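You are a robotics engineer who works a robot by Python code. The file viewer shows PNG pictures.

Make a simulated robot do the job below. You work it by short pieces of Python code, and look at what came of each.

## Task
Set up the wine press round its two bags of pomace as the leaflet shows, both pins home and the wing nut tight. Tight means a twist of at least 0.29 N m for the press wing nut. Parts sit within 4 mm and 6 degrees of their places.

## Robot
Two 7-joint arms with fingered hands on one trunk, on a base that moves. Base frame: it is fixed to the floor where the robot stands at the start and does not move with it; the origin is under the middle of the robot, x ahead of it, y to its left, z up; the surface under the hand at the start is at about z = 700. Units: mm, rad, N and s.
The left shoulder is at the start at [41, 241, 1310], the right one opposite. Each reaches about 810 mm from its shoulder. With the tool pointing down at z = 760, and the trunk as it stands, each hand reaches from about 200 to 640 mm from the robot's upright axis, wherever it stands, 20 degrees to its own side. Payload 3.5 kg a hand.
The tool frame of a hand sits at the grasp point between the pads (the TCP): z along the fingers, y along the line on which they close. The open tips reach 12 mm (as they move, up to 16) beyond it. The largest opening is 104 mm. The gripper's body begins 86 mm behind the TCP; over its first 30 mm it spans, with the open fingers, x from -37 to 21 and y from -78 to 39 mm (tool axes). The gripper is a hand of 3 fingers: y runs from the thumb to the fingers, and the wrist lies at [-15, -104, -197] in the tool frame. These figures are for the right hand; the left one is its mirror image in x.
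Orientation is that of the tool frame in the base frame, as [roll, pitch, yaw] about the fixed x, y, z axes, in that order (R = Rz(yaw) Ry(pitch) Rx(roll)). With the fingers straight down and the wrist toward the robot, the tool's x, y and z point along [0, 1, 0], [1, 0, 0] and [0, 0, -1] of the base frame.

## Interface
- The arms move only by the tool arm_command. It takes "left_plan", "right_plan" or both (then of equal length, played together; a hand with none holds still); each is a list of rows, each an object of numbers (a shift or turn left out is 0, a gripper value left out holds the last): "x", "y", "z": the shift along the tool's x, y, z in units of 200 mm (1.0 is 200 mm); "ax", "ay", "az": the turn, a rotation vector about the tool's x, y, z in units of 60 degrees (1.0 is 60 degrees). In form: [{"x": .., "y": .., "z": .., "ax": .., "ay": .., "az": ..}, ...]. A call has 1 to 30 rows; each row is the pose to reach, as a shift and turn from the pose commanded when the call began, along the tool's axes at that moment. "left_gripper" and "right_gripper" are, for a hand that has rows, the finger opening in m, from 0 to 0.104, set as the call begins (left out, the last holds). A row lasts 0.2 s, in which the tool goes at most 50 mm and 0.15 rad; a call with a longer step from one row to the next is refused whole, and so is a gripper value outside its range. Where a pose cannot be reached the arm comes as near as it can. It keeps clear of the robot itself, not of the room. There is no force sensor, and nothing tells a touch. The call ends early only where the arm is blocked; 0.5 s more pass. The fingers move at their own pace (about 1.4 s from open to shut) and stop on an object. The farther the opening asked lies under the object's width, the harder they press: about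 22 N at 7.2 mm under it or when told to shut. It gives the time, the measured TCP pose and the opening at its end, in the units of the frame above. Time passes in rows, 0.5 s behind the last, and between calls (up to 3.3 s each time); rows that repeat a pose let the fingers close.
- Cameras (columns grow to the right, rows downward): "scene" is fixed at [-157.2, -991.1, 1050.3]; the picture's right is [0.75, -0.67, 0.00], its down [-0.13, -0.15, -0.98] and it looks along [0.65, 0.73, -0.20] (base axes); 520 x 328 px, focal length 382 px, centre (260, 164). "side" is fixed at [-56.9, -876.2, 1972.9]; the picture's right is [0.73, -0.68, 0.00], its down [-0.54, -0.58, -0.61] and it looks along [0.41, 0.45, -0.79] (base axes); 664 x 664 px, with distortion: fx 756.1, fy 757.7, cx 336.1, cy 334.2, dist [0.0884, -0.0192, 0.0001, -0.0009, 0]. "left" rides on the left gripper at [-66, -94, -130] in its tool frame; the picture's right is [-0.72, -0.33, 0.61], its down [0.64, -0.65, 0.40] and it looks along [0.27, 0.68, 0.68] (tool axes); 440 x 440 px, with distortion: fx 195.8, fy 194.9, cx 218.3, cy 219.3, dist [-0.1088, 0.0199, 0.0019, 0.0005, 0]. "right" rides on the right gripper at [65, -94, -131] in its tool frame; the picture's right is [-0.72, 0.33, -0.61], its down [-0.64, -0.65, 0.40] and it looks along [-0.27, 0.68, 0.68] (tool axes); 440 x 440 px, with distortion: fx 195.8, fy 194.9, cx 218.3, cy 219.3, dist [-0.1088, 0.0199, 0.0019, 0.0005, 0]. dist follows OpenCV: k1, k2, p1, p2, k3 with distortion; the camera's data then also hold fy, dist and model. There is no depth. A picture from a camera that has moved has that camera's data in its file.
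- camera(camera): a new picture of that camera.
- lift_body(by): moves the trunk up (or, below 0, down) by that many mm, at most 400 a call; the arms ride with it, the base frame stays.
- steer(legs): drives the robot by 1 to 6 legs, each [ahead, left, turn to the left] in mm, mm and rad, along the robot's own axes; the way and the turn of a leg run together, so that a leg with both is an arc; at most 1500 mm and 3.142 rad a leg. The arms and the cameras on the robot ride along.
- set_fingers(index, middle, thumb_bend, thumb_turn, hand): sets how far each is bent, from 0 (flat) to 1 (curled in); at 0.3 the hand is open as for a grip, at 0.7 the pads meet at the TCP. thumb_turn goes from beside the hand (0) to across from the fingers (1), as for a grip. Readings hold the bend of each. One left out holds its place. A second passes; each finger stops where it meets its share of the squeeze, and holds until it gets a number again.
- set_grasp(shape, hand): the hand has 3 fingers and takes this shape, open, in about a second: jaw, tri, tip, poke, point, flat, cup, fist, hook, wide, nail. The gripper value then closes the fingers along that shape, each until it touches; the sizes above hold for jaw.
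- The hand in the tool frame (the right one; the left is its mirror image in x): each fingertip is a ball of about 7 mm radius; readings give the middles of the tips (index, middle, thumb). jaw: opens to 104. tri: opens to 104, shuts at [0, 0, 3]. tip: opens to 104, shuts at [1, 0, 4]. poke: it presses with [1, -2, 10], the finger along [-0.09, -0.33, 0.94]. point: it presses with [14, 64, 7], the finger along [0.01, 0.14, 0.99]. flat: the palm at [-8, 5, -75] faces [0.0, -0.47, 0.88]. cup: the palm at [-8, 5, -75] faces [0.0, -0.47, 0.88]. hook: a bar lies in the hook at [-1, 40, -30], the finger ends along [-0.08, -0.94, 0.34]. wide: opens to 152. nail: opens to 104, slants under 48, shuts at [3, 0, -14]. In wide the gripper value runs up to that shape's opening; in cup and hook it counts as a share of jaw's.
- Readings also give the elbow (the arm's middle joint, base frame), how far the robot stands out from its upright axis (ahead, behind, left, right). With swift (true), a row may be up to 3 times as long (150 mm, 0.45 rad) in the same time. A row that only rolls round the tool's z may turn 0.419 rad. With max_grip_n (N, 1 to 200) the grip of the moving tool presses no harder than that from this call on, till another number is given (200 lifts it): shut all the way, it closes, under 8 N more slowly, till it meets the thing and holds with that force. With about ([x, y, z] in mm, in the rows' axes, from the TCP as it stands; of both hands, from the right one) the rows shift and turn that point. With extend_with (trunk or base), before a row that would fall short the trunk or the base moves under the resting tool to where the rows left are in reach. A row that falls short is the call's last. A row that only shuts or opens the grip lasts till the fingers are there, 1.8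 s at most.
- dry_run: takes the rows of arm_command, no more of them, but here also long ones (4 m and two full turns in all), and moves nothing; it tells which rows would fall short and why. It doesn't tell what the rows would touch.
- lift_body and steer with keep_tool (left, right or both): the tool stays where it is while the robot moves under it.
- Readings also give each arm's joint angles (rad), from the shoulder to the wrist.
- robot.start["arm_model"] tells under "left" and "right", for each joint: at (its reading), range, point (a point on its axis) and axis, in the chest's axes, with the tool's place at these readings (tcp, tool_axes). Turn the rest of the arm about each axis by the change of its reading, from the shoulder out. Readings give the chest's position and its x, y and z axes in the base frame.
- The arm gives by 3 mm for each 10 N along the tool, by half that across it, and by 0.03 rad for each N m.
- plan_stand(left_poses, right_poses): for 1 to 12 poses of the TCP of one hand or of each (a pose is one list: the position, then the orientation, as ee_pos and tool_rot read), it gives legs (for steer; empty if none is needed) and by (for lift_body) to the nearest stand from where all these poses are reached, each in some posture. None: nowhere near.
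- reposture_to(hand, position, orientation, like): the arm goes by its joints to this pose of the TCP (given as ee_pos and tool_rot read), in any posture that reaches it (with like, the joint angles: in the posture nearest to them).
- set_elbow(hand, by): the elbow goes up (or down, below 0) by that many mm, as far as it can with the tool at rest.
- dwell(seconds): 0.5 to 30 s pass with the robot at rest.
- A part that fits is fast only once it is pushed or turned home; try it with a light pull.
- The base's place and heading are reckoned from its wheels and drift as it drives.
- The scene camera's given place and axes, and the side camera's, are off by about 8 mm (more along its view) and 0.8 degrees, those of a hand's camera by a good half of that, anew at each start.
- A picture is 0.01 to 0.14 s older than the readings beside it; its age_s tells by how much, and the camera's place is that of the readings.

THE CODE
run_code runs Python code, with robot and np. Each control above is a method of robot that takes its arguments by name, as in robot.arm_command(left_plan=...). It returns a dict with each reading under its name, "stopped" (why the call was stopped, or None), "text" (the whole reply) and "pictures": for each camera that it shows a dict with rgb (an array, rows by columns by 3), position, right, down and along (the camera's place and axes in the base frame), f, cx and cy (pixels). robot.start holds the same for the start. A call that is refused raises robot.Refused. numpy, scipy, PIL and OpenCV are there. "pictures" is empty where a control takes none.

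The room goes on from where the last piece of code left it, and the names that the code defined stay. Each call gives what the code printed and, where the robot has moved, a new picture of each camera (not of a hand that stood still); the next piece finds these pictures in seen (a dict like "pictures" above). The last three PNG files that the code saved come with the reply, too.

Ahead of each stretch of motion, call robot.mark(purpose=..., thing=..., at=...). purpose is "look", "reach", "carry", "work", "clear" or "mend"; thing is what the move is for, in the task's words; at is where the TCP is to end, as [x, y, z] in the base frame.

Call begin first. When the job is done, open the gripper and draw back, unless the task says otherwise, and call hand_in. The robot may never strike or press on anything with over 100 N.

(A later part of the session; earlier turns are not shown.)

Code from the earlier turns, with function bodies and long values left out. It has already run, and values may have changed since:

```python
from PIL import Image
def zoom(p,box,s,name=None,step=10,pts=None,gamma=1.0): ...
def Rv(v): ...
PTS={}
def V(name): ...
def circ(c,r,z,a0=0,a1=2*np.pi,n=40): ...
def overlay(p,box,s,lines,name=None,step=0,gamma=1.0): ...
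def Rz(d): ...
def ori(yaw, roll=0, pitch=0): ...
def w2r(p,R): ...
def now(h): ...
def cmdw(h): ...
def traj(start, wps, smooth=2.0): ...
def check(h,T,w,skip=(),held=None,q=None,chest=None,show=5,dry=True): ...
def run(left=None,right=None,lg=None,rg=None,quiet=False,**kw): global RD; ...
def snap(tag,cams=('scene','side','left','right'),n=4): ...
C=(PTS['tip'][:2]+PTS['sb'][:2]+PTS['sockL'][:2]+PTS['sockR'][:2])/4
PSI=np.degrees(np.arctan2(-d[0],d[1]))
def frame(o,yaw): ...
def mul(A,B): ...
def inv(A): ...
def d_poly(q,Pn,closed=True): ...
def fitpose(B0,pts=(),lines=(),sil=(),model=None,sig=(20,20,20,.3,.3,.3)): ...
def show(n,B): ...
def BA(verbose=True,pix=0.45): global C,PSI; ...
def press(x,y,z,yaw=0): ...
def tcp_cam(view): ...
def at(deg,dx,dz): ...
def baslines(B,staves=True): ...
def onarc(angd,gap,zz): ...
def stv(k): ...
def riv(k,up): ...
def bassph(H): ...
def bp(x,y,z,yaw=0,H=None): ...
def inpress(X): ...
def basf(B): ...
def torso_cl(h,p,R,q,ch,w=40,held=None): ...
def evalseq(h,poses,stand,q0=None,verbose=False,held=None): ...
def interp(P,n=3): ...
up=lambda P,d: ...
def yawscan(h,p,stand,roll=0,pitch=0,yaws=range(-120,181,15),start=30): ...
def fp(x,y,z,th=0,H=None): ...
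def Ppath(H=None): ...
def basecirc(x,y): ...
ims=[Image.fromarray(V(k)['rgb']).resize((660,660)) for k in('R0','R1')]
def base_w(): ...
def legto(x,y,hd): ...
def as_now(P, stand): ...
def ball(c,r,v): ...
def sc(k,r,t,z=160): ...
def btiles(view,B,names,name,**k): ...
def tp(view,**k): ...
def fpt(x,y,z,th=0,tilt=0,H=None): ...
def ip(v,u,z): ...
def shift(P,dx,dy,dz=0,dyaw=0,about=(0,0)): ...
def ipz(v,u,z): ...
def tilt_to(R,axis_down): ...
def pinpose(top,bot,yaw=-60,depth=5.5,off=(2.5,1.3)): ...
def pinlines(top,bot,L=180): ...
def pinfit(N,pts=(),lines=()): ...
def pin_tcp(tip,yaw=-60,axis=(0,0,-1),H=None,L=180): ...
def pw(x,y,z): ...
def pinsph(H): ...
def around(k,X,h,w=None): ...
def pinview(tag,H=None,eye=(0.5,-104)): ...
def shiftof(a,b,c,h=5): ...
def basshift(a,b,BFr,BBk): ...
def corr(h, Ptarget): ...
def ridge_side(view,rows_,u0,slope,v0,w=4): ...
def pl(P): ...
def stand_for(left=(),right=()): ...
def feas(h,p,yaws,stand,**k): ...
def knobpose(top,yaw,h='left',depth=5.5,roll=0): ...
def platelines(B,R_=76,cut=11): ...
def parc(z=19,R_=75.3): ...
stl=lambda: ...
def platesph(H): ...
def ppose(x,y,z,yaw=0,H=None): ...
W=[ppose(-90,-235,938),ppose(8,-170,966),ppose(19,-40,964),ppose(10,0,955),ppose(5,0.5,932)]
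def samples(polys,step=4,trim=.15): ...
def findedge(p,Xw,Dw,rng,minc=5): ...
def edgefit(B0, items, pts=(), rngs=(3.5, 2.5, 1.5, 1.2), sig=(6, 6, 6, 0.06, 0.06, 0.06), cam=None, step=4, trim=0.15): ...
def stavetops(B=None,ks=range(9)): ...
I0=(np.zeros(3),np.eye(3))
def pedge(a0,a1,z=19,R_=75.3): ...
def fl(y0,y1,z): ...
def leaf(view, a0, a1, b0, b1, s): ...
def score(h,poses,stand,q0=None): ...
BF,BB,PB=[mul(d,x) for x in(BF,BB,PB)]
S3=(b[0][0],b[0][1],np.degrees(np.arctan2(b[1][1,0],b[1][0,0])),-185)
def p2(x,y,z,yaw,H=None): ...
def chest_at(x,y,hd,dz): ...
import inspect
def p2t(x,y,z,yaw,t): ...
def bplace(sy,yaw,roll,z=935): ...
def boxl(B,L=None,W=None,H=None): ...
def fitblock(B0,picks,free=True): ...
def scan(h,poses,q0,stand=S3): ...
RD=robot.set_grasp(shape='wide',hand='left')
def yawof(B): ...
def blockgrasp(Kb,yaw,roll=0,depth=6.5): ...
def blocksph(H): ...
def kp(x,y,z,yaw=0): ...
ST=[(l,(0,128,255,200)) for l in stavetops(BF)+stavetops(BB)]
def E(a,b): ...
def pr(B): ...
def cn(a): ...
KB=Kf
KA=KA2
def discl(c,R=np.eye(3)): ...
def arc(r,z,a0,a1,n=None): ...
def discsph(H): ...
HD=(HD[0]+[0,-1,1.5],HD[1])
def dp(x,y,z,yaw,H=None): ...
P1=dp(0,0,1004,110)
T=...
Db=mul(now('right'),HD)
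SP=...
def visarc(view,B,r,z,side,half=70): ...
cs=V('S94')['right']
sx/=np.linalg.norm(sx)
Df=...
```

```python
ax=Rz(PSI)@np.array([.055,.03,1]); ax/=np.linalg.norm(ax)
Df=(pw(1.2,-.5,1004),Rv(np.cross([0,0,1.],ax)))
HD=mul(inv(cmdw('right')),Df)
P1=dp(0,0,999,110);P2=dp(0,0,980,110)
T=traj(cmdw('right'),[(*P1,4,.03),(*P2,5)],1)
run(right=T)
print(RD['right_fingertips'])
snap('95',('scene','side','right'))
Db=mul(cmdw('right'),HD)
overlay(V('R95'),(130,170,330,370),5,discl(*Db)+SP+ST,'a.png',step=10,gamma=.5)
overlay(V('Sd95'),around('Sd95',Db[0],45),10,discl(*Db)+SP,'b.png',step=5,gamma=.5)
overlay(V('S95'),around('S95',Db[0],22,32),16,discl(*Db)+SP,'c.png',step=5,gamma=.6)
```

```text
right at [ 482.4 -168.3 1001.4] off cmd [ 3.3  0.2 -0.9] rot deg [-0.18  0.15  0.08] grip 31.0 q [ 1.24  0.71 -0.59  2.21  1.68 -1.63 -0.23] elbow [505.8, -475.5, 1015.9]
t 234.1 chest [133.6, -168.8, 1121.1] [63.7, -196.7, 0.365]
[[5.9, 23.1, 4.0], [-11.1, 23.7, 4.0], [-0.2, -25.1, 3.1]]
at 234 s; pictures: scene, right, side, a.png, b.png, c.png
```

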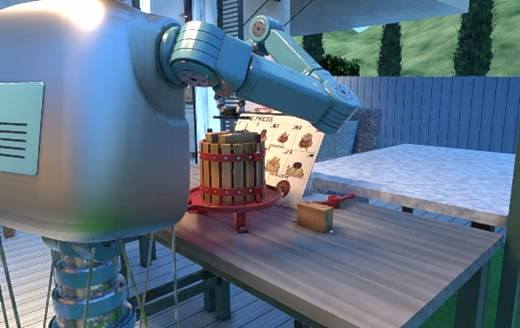

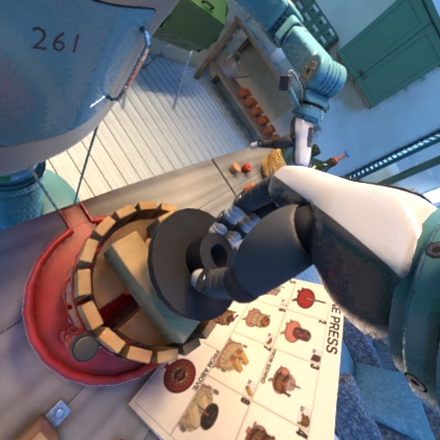

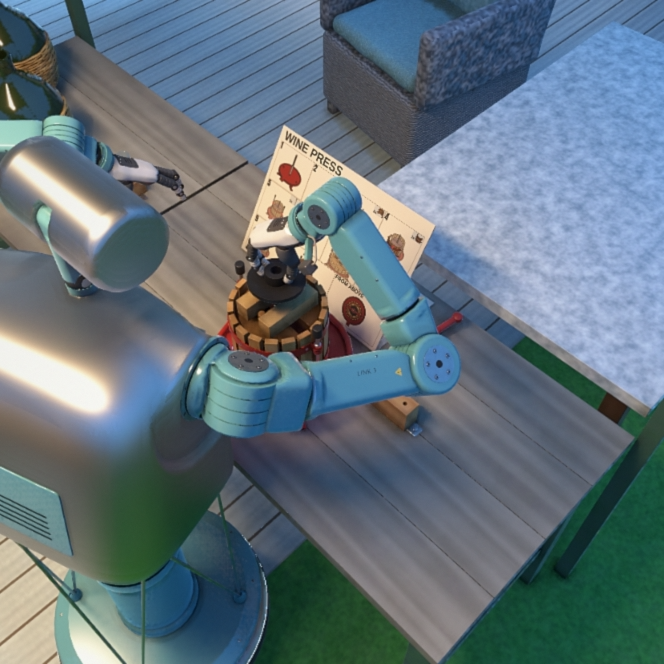

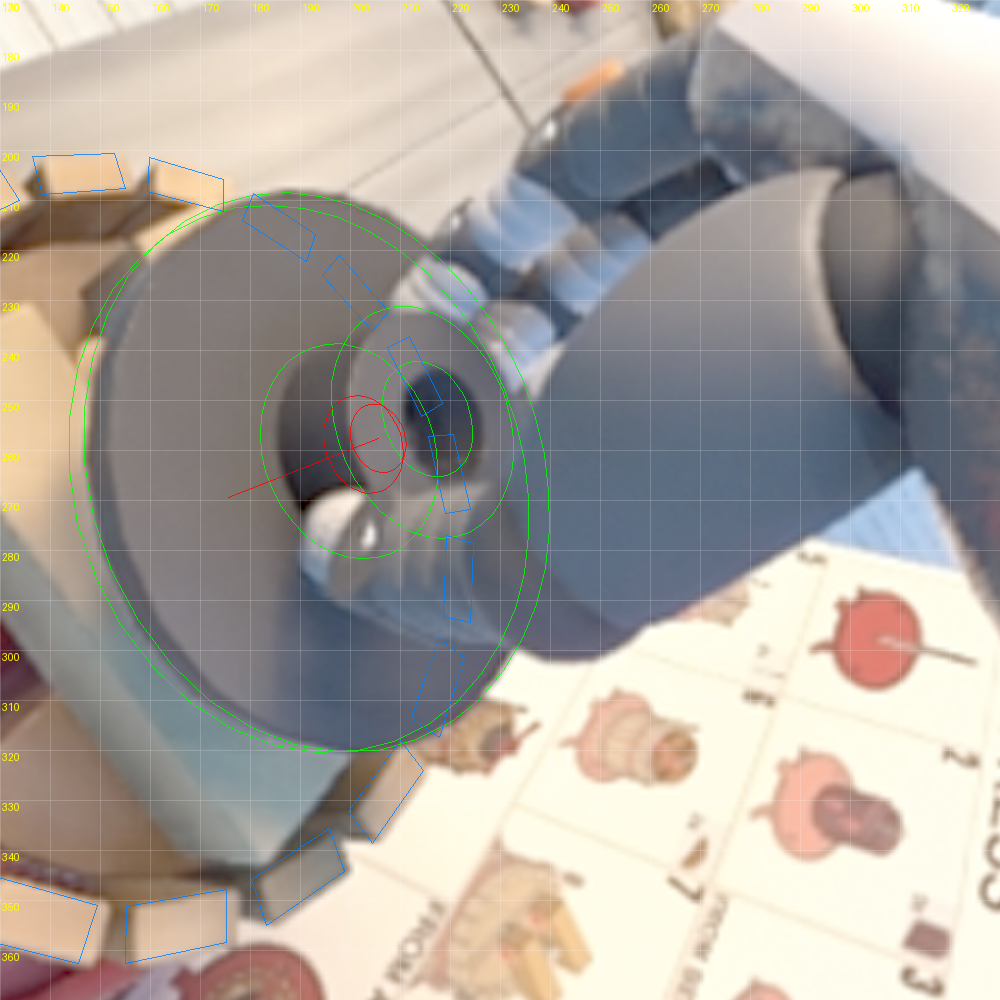

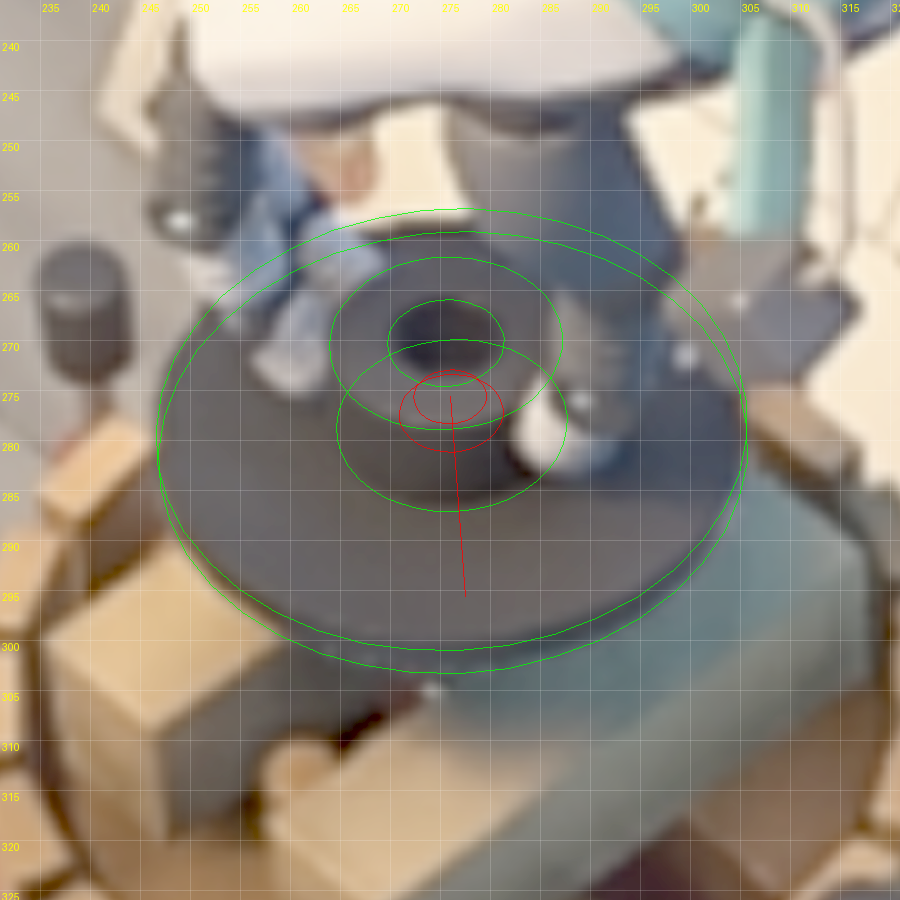

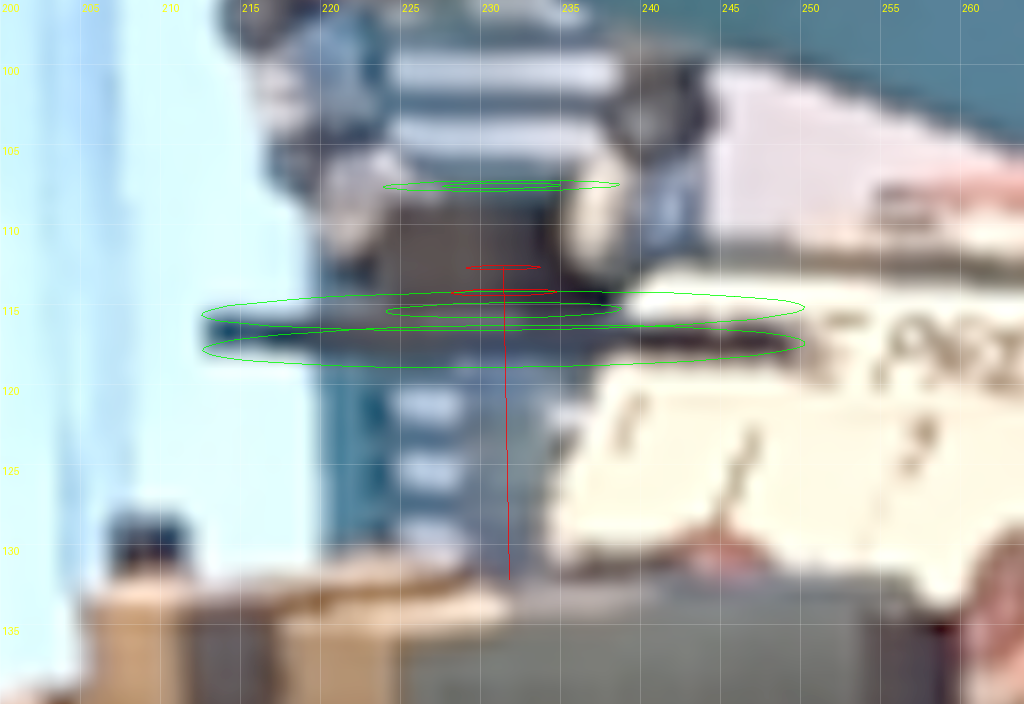

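```python
P2=dp(-.3,0,942,110)
T=traj(cmdw('right'),[(*P2,6)],1)
check('right',T,36,skip=('bagF','bagB'),show=4,dry=False)
run(right=T)
print(RD['right_fingertips'])
snap('96',('scene','side','right'))
Db=mul(cmdw('right'),HD)
overlay(V('R96'),(130,170,330,370),5,discl(*Db)+SP+ST,'a.png',step=10,gamma=.5)
overlay(V('Sd96'),around('Sd96',Db[0],45),10,discl(*Db)+SP,'b.png',step=5,gamma=.5)
overlay(V('S96'),around('S96',Db[0]+[0,0,15],22,32),16,discl(*Db)+SP,'c.png',step=5,gamma=.6)
```

```text
right 8 rows; ik err 0.0 margin 0.26 q [ 1.33  0.88 -0.87  2.25  1.69 -1.36 -0.29] [('fingers-spindle', 7, 7), ('fingers-blkB', 13, 7), ('fingers-blkA', 13, 7), ('hand-spindle', 42, 7)]
right at [ 481.6 -169.2  964.5] off cmd [ 2.8 -0.7  0.2] rot deg [-0.04  0.08 -0.03] grip 31.1 q [ 1.13  0.74 -0.61  2.25  1.61 -1.57 -0.28] elbow [497.5, -493.2, 995.0]
t 236.0 chest [133.7, -168.5, 1121.1] [63.8, -196.7, 0.365]
[[5.9, 23.1, 4.0], [-11.1, 23.7, 4.0], [-0.2, -25.1, 3.1]]
at 236 s; pictures: scene, right, side, a.png, b.png, c.png
```

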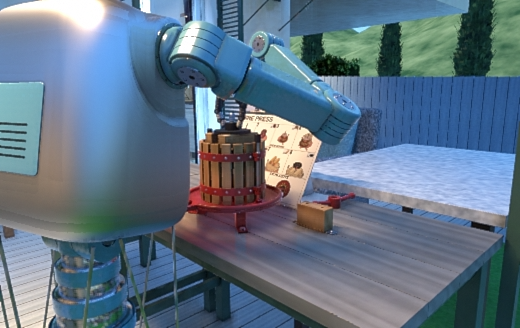

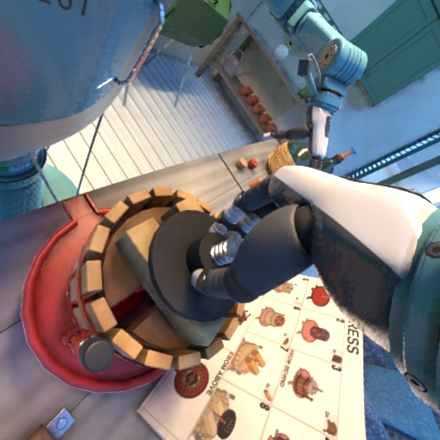

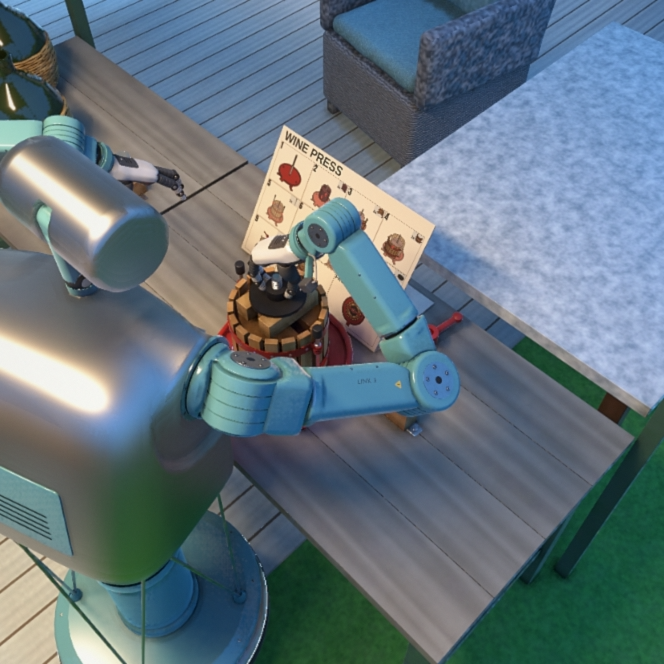

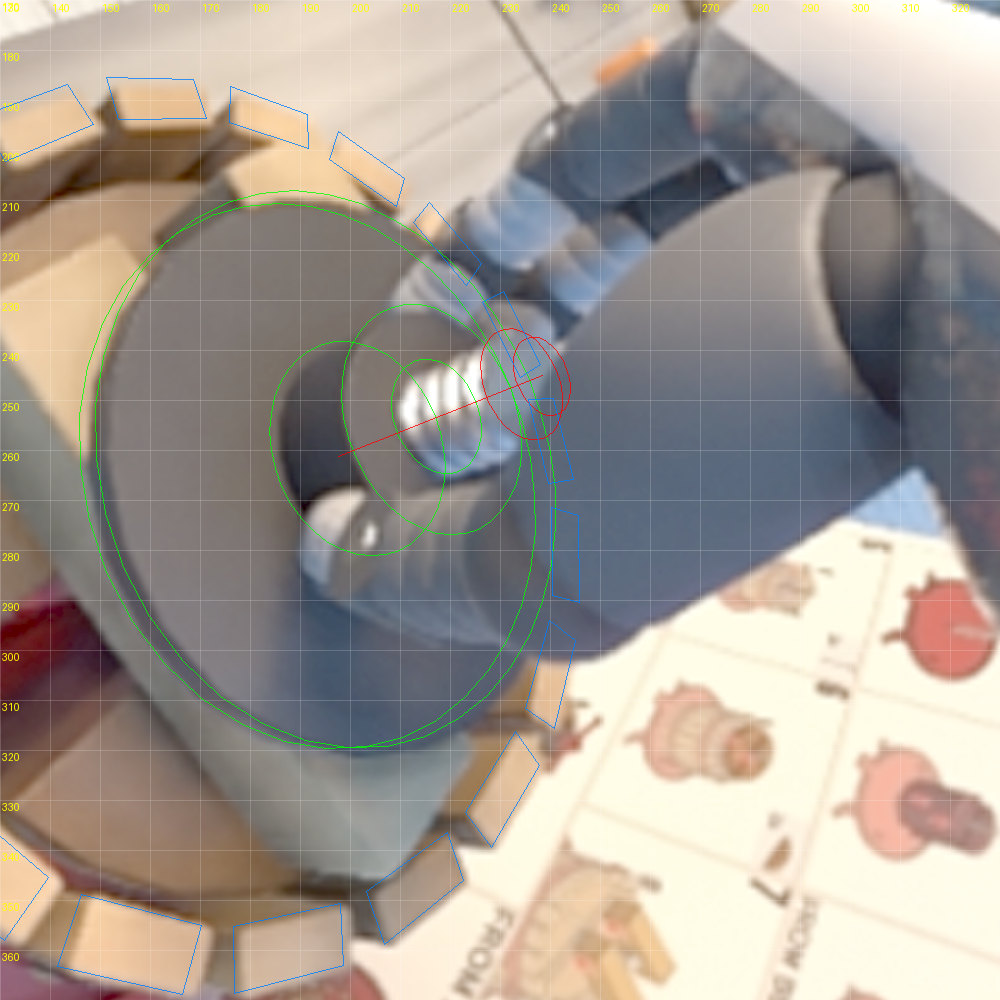

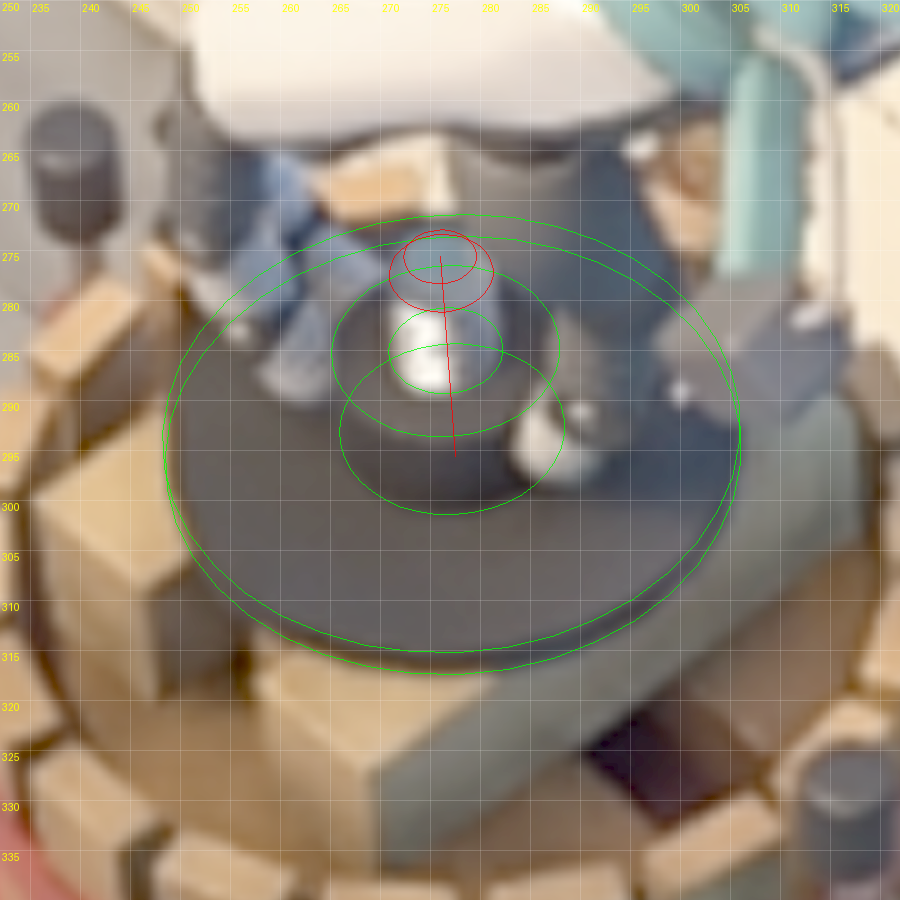

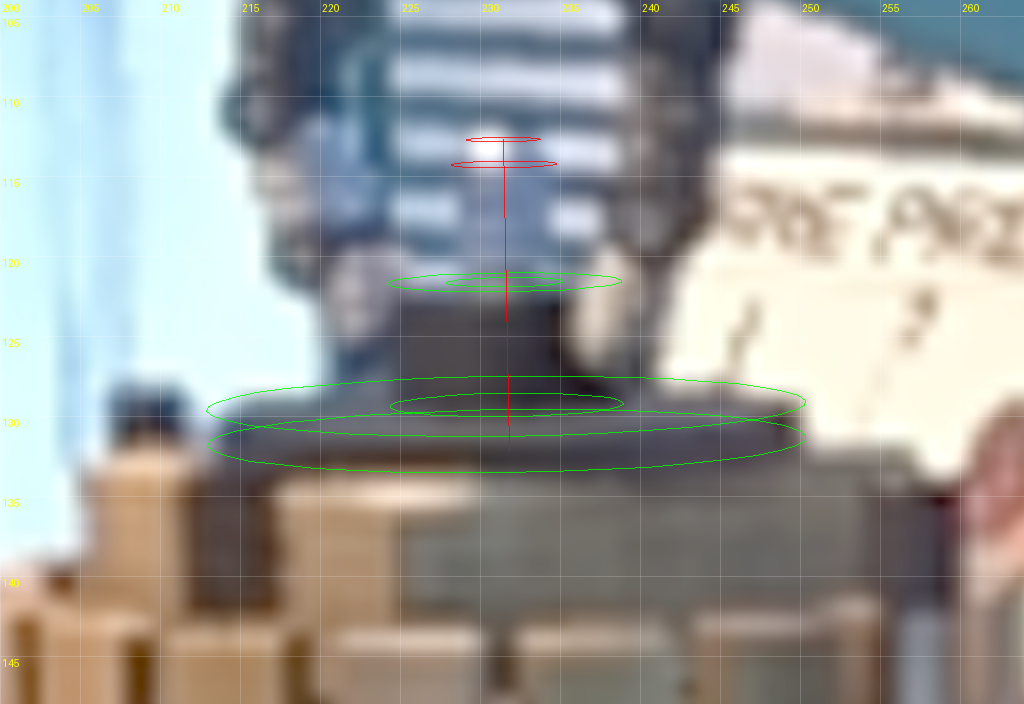

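```python
NY=np.degrees(np.arctan2(*(PTS['ballF']-PTS['ballN'])[[1,0]])); NB=frame((*PTS['hub'][:2],701.3),NY); print(NY)
NR,NH,NZ,NL=20,32,23.5,79
def nutl(B,view=None):
    ls=[circ((0,0),NR,0),circ((0,0),NR,NH),circ((0,0),9,NH)]
    for s in(-1,1): ls+=[np.array([[s*NR,6,NZ],[s*(NL-9),6,NZ]]),np.array([[s*NR,-6,NZ],[s*(NL-9),-6,NZ]])]
    ls=[l@B[1].T+B[0] for l in ls]
    if view:
        for s in(-1,1): ls.append(ball(B[1]@np.array([s*NL,0,NZ])+B[0],11,view))
    return ls
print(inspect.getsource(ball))
ims=[overlay(V(k),around(k,NB[0]+[0,0,20],32,42),6,nutl(NB,k),step=10,gamma=.8) for k in ('R90','R91','R93','L82')]
W=Image.new('RGB',(1008,768)); [W.paste(im,(504*(i%2),384*(i//2))) for i,im in enumerate(ims)]; W.save('a.png')
overlay(V('Sd90'),around('Sd90',NB[0]+[0,0,20],35,45),10,nutl(NB,'Sd90'),'b.png',step=10)
zoom(V('R90'),(140,60,330,250),5,step=20).save('c.png')
```

```text
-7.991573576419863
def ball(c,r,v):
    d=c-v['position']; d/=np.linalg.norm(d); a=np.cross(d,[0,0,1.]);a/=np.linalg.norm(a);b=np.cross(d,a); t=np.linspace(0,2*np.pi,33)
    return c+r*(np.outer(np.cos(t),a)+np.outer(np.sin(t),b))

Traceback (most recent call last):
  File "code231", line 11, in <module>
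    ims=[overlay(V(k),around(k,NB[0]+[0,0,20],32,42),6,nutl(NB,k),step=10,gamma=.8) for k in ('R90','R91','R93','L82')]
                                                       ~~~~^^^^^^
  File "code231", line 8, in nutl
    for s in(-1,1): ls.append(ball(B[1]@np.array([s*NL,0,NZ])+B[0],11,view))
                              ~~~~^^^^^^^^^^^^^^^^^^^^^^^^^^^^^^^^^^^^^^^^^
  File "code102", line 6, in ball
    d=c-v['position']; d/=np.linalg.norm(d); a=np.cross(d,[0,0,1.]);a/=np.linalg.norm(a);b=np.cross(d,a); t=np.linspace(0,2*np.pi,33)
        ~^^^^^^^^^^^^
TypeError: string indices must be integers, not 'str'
at 236 s; pictures: none, as the robot has not moved
```

```python
def nutl(B,view=None):
    ls=[circ((0,0),NR,0),circ((0,0),NR,NH),circ((0,0),9,NH)]
    for s in(-1,1): ls+=[np.array([[s*NR,6,NZ],[s*(NL-9),6,NZ]]),np.array([[s*NR,-6,NZ],[s*(NL-9),-6,NZ]])]
    ls=[l@B[1].T+B[0] for l in ls]
    if view:
        for s in(-1,1): ls.append(ball(B[1]@np.array([s*NL,0,NZ])+B[0],11,V(view)))
    return ls
ims=[overlay(V(k),around(k,NB[0]+[0,0,20],32,42),6,nutl(NB,k),step=10,gamma=.8) for k in ('R90','R91','R93','L82')]
W=Image.new('RGB',(1008,768)); [W.paste(im,(504*(i%2),384*(i//2))) for i,im in enumerate(ims)]; W.save('a.png')
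overlay(V('Sd90'),around('Sd90',NB[0]+[0,0,20],35,45),10,nutl(NB,'Sd90'),'b.png',step=10)
zoom(V('R90'),(140,60,330,250),5,step=20).save('c.png')
```

```text
at 236 s; pictures: a.png, b.png, c.png
```

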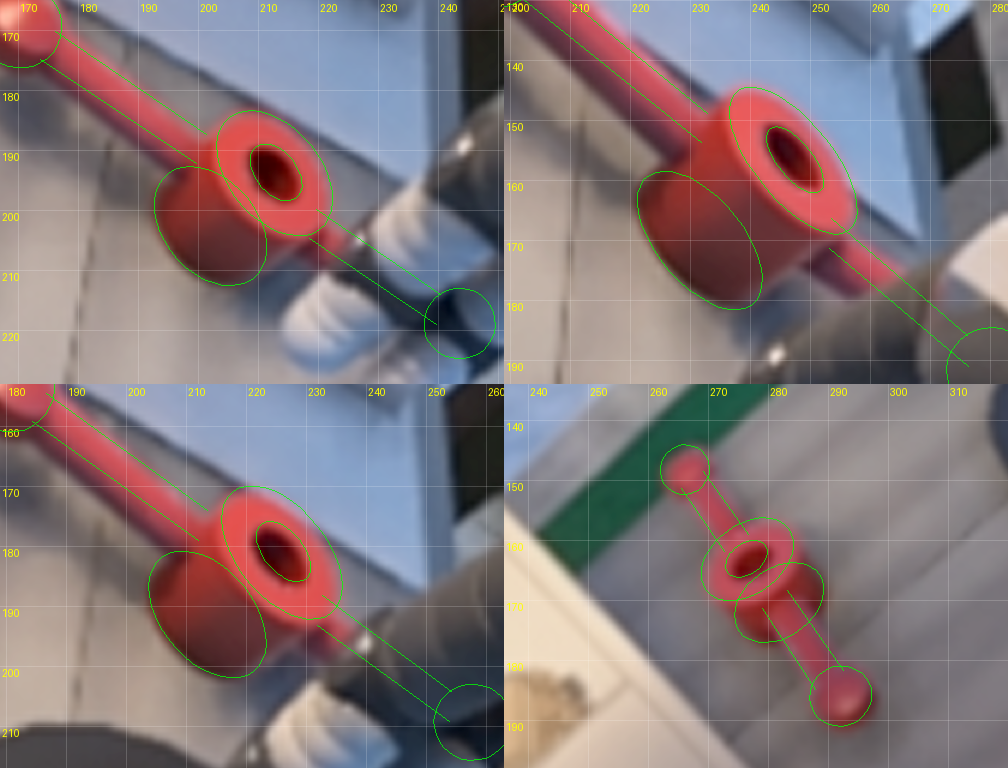

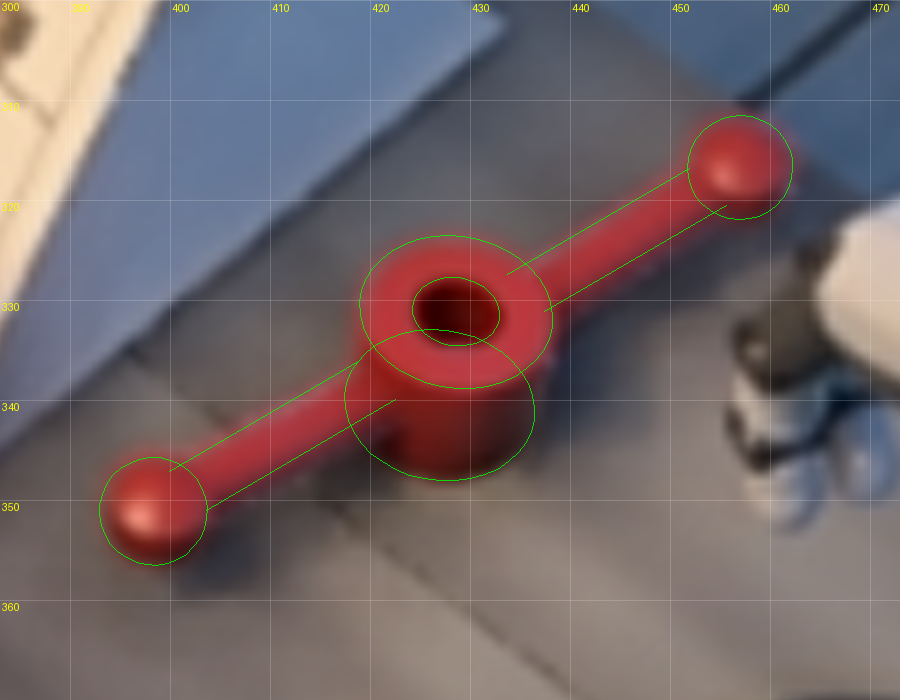

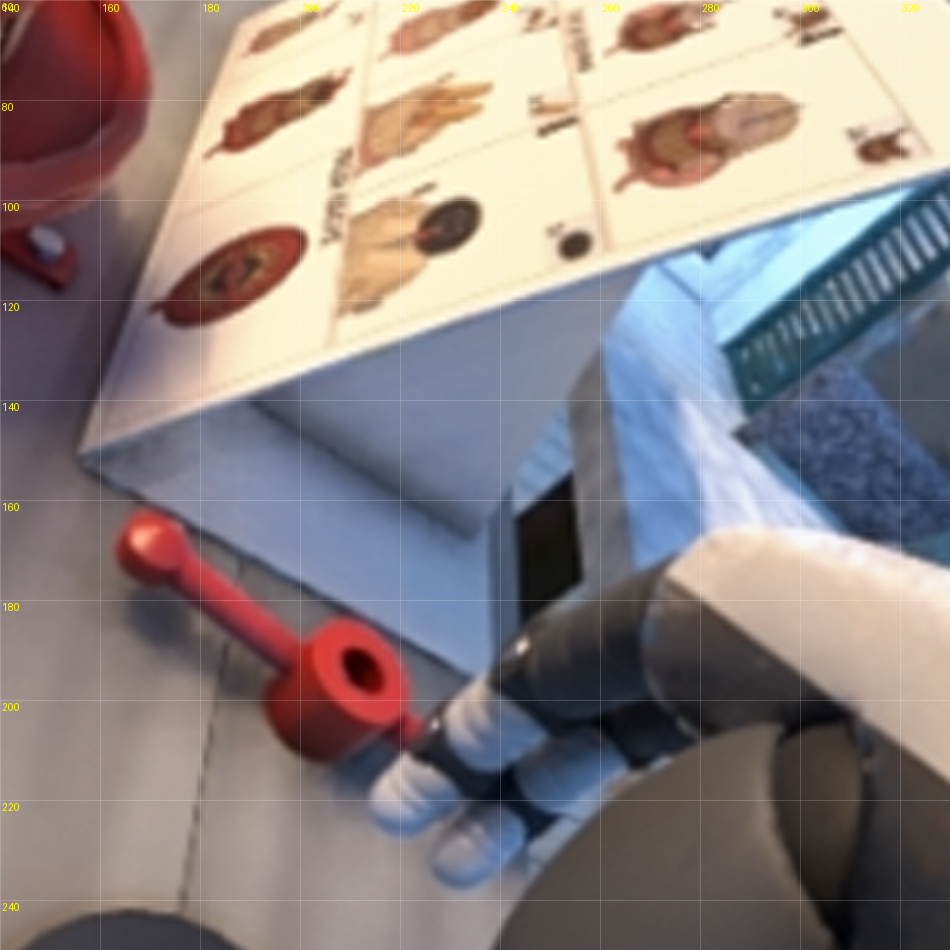

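```python
R=ori(NY+90); G=(NB[0]+[0,0,23.5]-R@np.array([-1.5,0,3.5]),R)
Pc=cmdw('right')
T1=[Pc,Pc]+traj(Pc,[(Pc[0]+[0,0,14],Pc[1],12),(Pc[0]+[0,0,58],Pc[1],25)],1)
T2=traj(T1[-1],[(np.array([590,-290,1010]),ori(98)),(np.array([720,-365,850]),ori(85)),(G[0]+[0,-8,60],R,30),(G[0]+[0,0,22],R,20)],2)
check('right',T1+T2+[G],58,skip=('bagF','bagB'),show=6,dry=False)
q=np.array(RD['right_joint angles'])
for yaws in (range(110,271,15),range(110,29,-10)):
    print(); evalseq('right',[(pw(0,0,1018),ori(y)) for y in yaws],S3,q0=q,verbose=True)
```

```text
right 23 rows; ik err 0.0 margin 0.26 q [ 1.09  0.76 -0.87  0.9   1.7  -1.14 -1.24] [('fingers-blkA', 13, 0), ('fingers-blkB', 13, 0), ('fingers-spindle', 16, 0), ('fingers-leaflet', 17, 18), ('fingers-table', 17, 22), ('hand-leaflet', 21, 19)]

0 [ 483. -169. 1018.] e 0.0 m 0.37 torso 161 sw 330 [ 1.51  0.84 -0.9   2.14  1.85 -1.43 -0.25] [ 520. -508. 1082.]
1 [ 483. -169. 1018.] e 0.0 m 0.48 torso 154 sw 356 [ 1.55  0.79 -0.97  2.03  1.98 -1.49 -0.54] [ 526. -494. 1089.]
2 [ 483. -169. 1018.] e 0.0 m 0.43 torso 147 sw 380 [ 1.61  0.73 -1.04  1.92  2.1  -1.57 -0.8 ] [ 533. -476. 1098.]
3 [ 483. -169. 1018.] e 0.0 m 0.34 torso 143 sw 401 [ 1.68  0.67 -1.13  1.82  2.19 -1.67 -1.05] [ 539. -455. 1110.]
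4 [ 483. -169. 1018.] e 0.0 m 0.25 torso 142 sw 418 [ 1.75  0.6  -1.24  1.74  2.27 -1.76 -1.29] [ 543. -434. 1127.]
5 [ 483. -169. 1018.] e 0.0 m 0.17 torso 140 sw 431 [ 1.84  0.54 -1.36  1.68  2.33 -1.84 -1.53] [ 545. -414. 1147.]
6 [ 483. -169. 1018.] e 0.0 m 0.10 torso 138 sw 439 [ 1.93  0.47 -1.48  1.64  2.36 -1.91 -1.78] [ 543. -394. 1170.]
7 [ 483. -169. 1018.] e 0.0 m 0.05 torso 139 sw 441 [ 2.02  0.4  -1.6   1.62  2.37 -1.96 -2.03] [ 538. -375. 1193.]
8 [ 483. -169. 1018.] e 0.0 m 0.02 torso 144 sw 438 [ 2.11  0.34 -1.7   1.64  2.36 -1.99 -2.28] [ 530. -359. 1216.]
9 [ 483. -169. 1018.] e 0.0 m 0.00 torso 150 sw 430 [ 2.17  0.29 -1.76  1.68  2.31 -2.01 -2.51] [ 522. -348. 1234.]
10 [ 483. -169. 1018.] e 0.0 m 0.00 torso 152 sw 417 [ 2.23  0.26 -1.8   1.75  2.24 -2.01 -2.74] [ 514. -340. 1249.]

0 [ 483. -169. 1018.] e 0.0 m 0.37 torso 161 sw 330 [ 1.51  0.84 -0.9   2.14  1.85 -1.43 -0.25] [ 520. -508. 1082.]
1 [ 483. -169. 1018.] e 0.0 m 0.30 torso 141 sw 312 [ 1.56  0.89 -0.96  2.21  1.77 -1.36 -0.06] [ 515. -522. 1095.]
2 [ 483. -169. 1018.] e 0.0 m 0.23 torso 121 sw 295 [ 1.61  0.93 -1.02  2.28  1.68 -1.31  0.15] [ 511. -531. 1106.]
3 [ 483. -169. 1018.] e 0.0 m 0.17 torso 103 sw 279 [ 1.68  0.95 -1.08  2.35  1.59 -1.3   0.39] [ 510. -535. 1117.]
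4 [ 483. -169. 1018.] e 0.0 m 0.11 torso 87 sw 264 [ 1.74  0.95 -1.14  2.4   1.49 -1.33  0.63] [ 510. -534. 1129.]
5 [ 483. -169. 1018.] e 0.0 m 0.07 torso 74 sw 253 [ 1.82  0.93 -1.21  2.45  1.41 -1.38  0.87] [ 512. -529. 1143.]
6 [ 483. -169. 1018.] e 0.0 m 0.03 torso 64 sw 244 [ 1.91  0.89 -1.29  2.48  1.36 -1.45  1.11] [ 516. -519. 1159.]
7 [ 483. -169. 1018.] e 0.0 m 0.02 torso 60 sw 240 [ 2.01  0.84 -1.38  2.5   1.33 -1.52  1.35] [ 518. -505. 1180.]
8 [ 483. -169. 1018.] e 0.0 m 0.02 torso 60 sw 239 [ 2.11  0.77 -1.48  2.5   1.33 -1.58  1.58] [ 519. -488. 1204.]
at 236 s; pictures: none, as the robot has not moved
```

```python
robot.mark(purpose='clear',thing='pressure disc',at=[float(v) for v in w2r(*T1[-1])[0]])
run(right=T1,rg=58)
snap('97',('scene','side','right'))
robot.mark(purpose='reach',thing='wing nut',at=[float(v) for v in w2r(*G)[0]])
run(right=T2)
snap('98',('scene','side','right'))
overlay(V('R98'),(110,140,330,360),4,nutl(NB,'R98'),'a.png',step=10,gamma=.8)
Db=(pw(0,0,940.5),np.eye(3))
overlay(V('Sd98'),around('Sd98',Db[0],52),9,discl(*Db)+SP+boxl(KA)+boxl(KB),'b.png',step=5,gamma=.5)
overlay(V('S98'),around('S98',Db[0]+[0,0,15],22,32),16,discl(*Db)+SP,'c.png',step=5,gamma=.6)
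```

```text
right at [ 481.9 -170.4 1019.4] off cmd [ 3.1 -1.9 -2.9] rot deg [-0.04  0.08 -0.03] grip 57.8 q [ 1.3   0.7  -0.58  2.19  1.72 -1.66 -0.2 ] elbow [510.9, -474.0, 1026.5]
t 238.7 chest [133.6, -168.6, 1121.1] [63.8, -196.7, 0.365]
right at [ 757.2 -315.8  750.7] off cmd [ 1.1 -1.8  0.4] rot deg [-0.36  0.17 -0.15] grip 57.8 q [ 1.    0.69 -0.52  0.96  1.43 -1.31 -1.18] elbow [481.1, -485.2, 966.0]
t 242.3 chest [133.6, -168.6, 1121.1] [63.8, -196.7, 0.365]
at 242 s; pictures: scene, right, side, a.png, b.png, c.png
```

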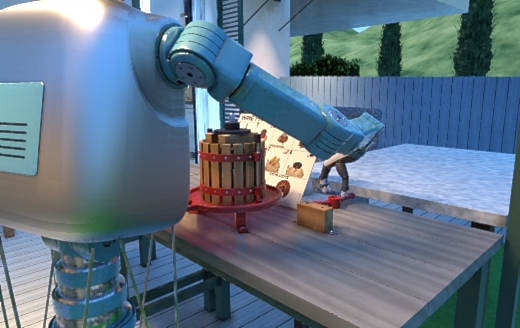

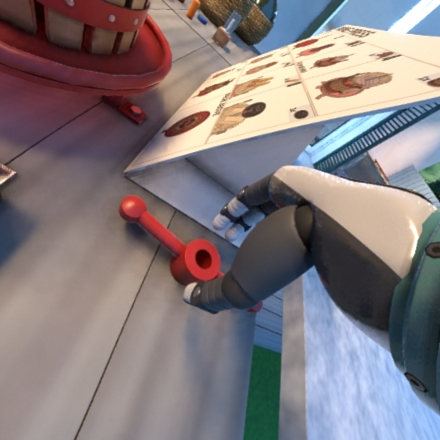

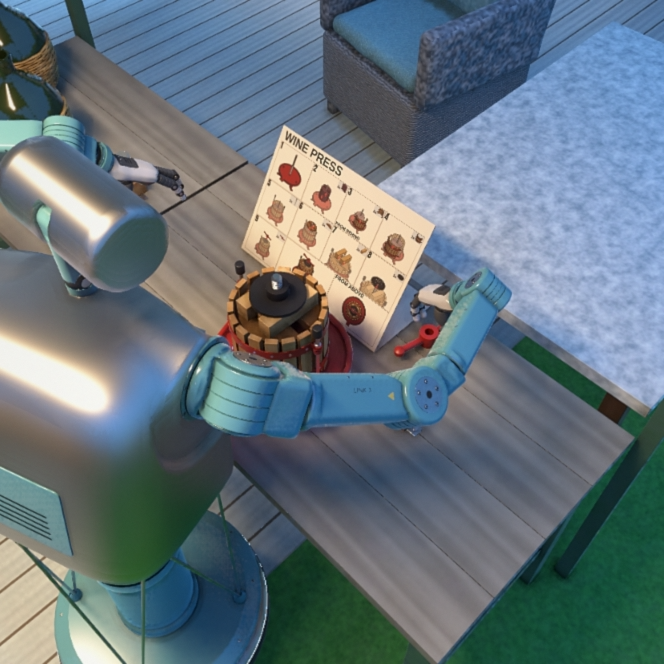

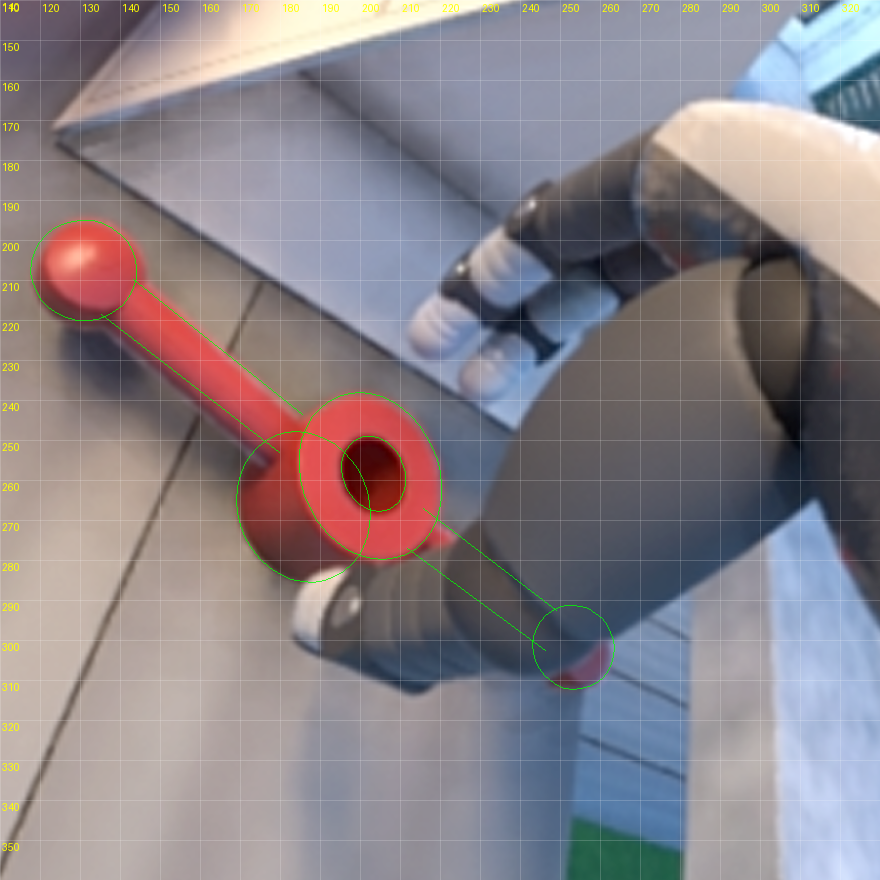

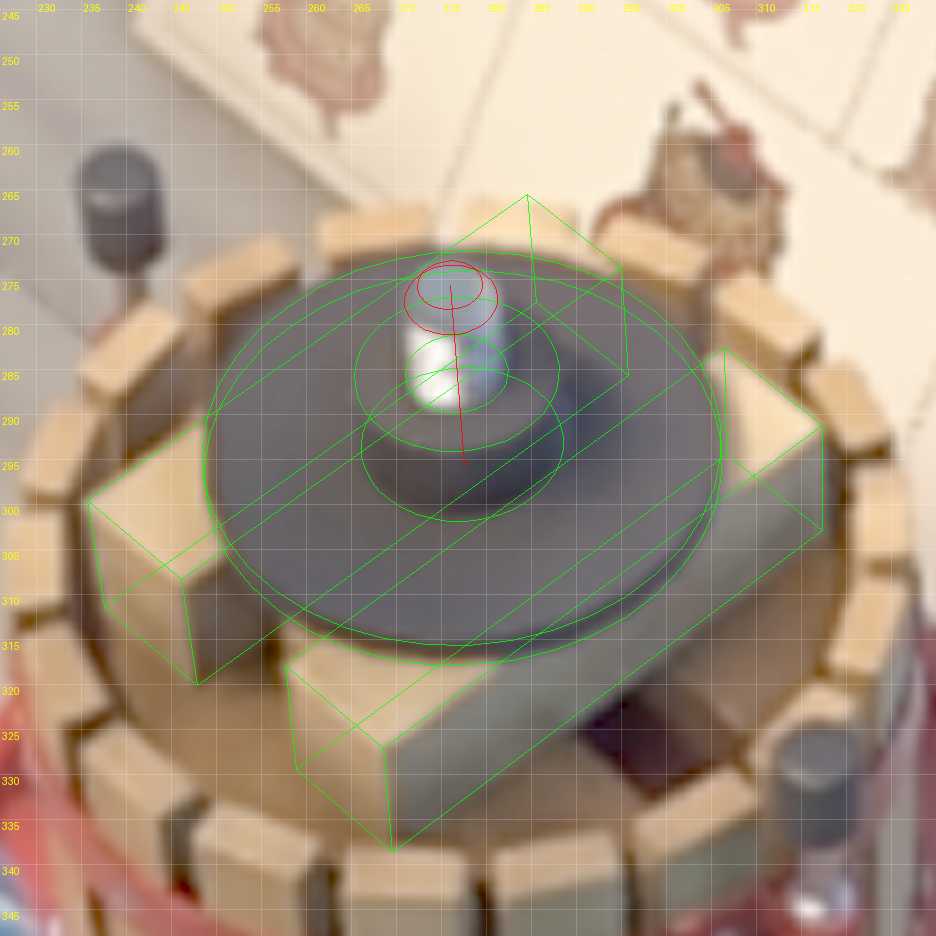

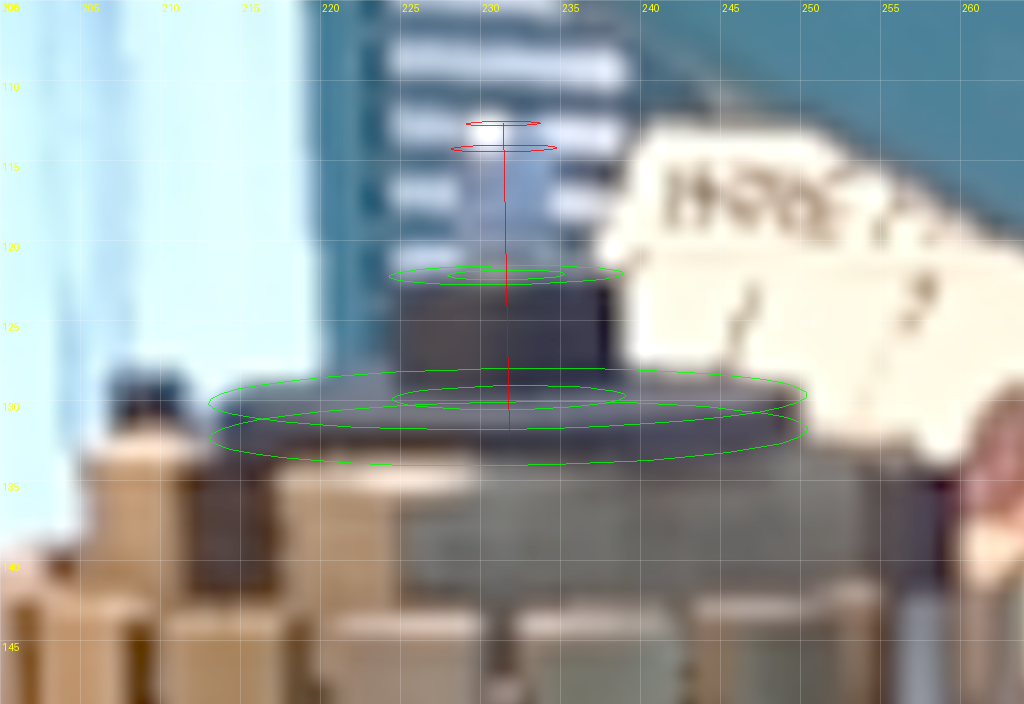

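```python
Gc=(G[0]-np.array([1.1,-1.4,-.3]),G[1])
run(right=traj(cmdw('right'),[(*Gc,11)],1))
run(right=[cmdw('right')],rg=25)
print(RD['right_fingertips'],G[0])
snap('99',('scene','right'))
overlay(V('R99'),(110,140,330,360),4,nutl(NB,'R99'),'a.png',step=10,gamma=.8)
```

```text
right at [ 756.5 -315.1  727.5] off cmd [ 1.5 -2.5 -1.1] rot deg [-0.24  0.15 -0.15] grip 57.8 q [ 0.98  0.66 -0.52  0.9   1.42 -1.28 -1.24] elbow [480.5, -479.6, 957.3]
t 243.3 chest [133.6, -168.6, 1121.1] [63.8, -196.7, 0.365]
right at [ 754.9 -315.5  727.4] off cmd [-0.1 -2.9 -1.2] rot deg [-0.24  0.15 -0.15] grip 33.6 q [ 0.98  0.66 -0.52  0.9   1.42 -1.28 -1.24] elbow [476.3, -480.8, 957.5]
t 244.6 chest [133.7, -168.5, 1121.1] [63.8, -196.7, 0.365]
[[6.8, 22.0, 4.0], [-10.9, 23.0, 3.5], [-0.3, -25.0, 1.7]] [ 756.041 -313.973  728.3  ]
at 245 s; pictures: scene, right, side, a.png
```

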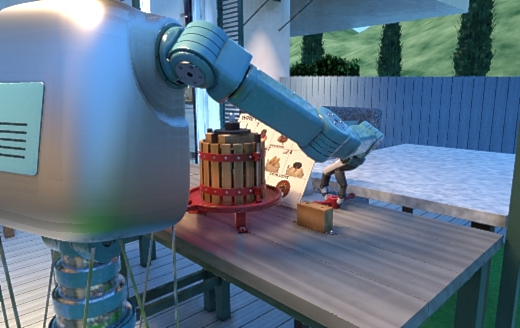

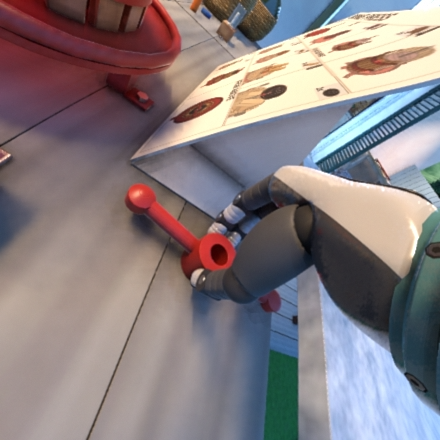

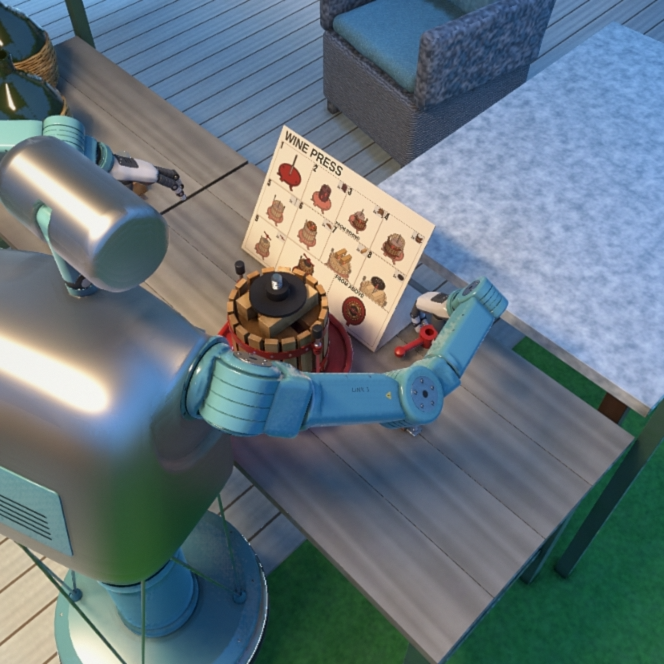

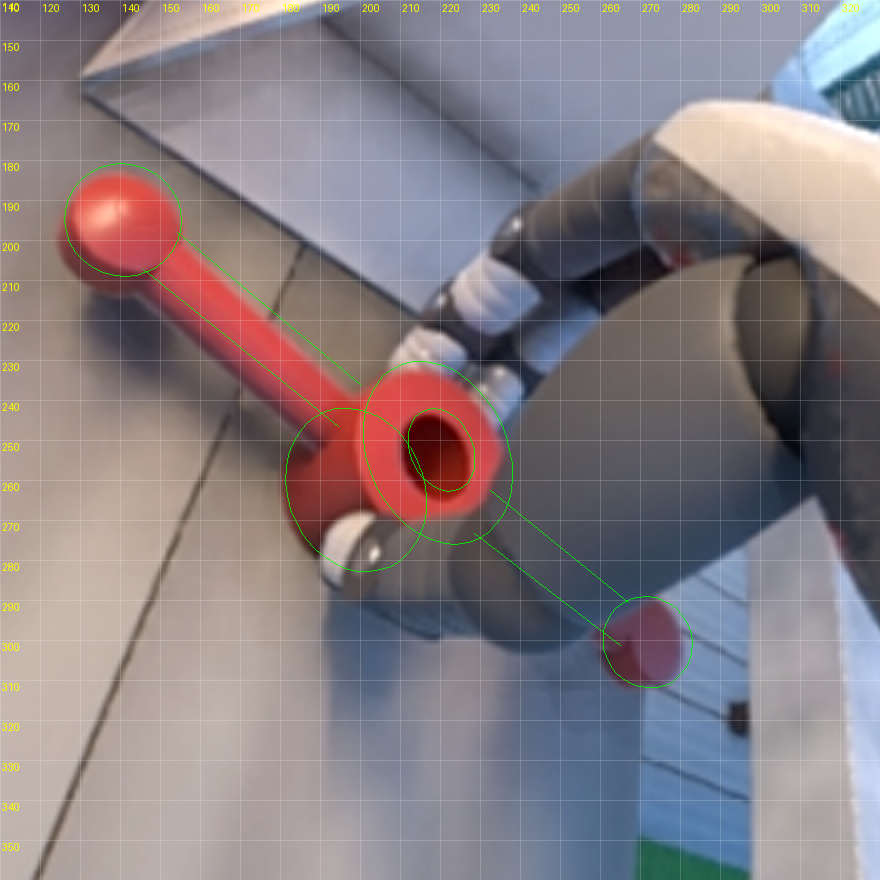

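```python
Ng=fitpose(NB,pts=[('R99',(0,0,NH),(218.8,254.2)),('R99',(-NL,0,NZ),(138.8,198.5)),('R99',(NL,0,NZ),(269.8,301.2))],sig=(3,3,.7,.005,.005,.05))
HN=mul(inv(now('right')),Ng); print(HN[0])
def nutsph(H):
    o=np.array([[x,0,NZ,6] for x in np.linspace(-70,70,15)]+[[s*NL,0,NZ,11] for s in(-1,1)]+[[*p,5] for p in arc(15,5,0,330,12)])
    return np.c_[o[:,:3]@H[1].T+H[0],o[:,3]]
P1=dp(0,0,1003,185,HN); Pc=cmdw('right')
T=traj(Pc,[(Pc[0]+[0,0,12],Pc[1],10),(Pc[0]+[-5,-22,70],Pc[1],28),(np.array([680,-365,920]),ori(100)),(np.array([570,-285,1030]),ori(145)),(P1[0]+[8,-10,14],ori(180),30),(*P1,12)],2)
check('right',T,36,skip=('bagF','bagB','table'),held=nutsph(HN),show=6,dry=True)
```

```text
res [ 0.2  0.2 -0.3 -0.5  0.7  0. ]
[-2.507  0.019 27.52 ]
right 21 rows; ik err 0.0 margin 0.10 q [ 1.88  0.55 -1.35  1.68  2.36 -1.86 -1.51] [('held-spindle', 11, 20), ('fingers-leaflet', 20, 2), ('hand-leaflet', 23, 2), ('fingers-spindle', 31, 20), ('held-leaflet', 33, 0), ('held-blkB', 61, 20)]
dry: every row is in reach
right fingertips at the last pose, as now bent (base frame): [[458.0, -180.0, 1026.0], [456.0, -162.0, 1026.0], [504.0, -169.0, 1028.0]]
at 245 s; pictures: scene, side
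```

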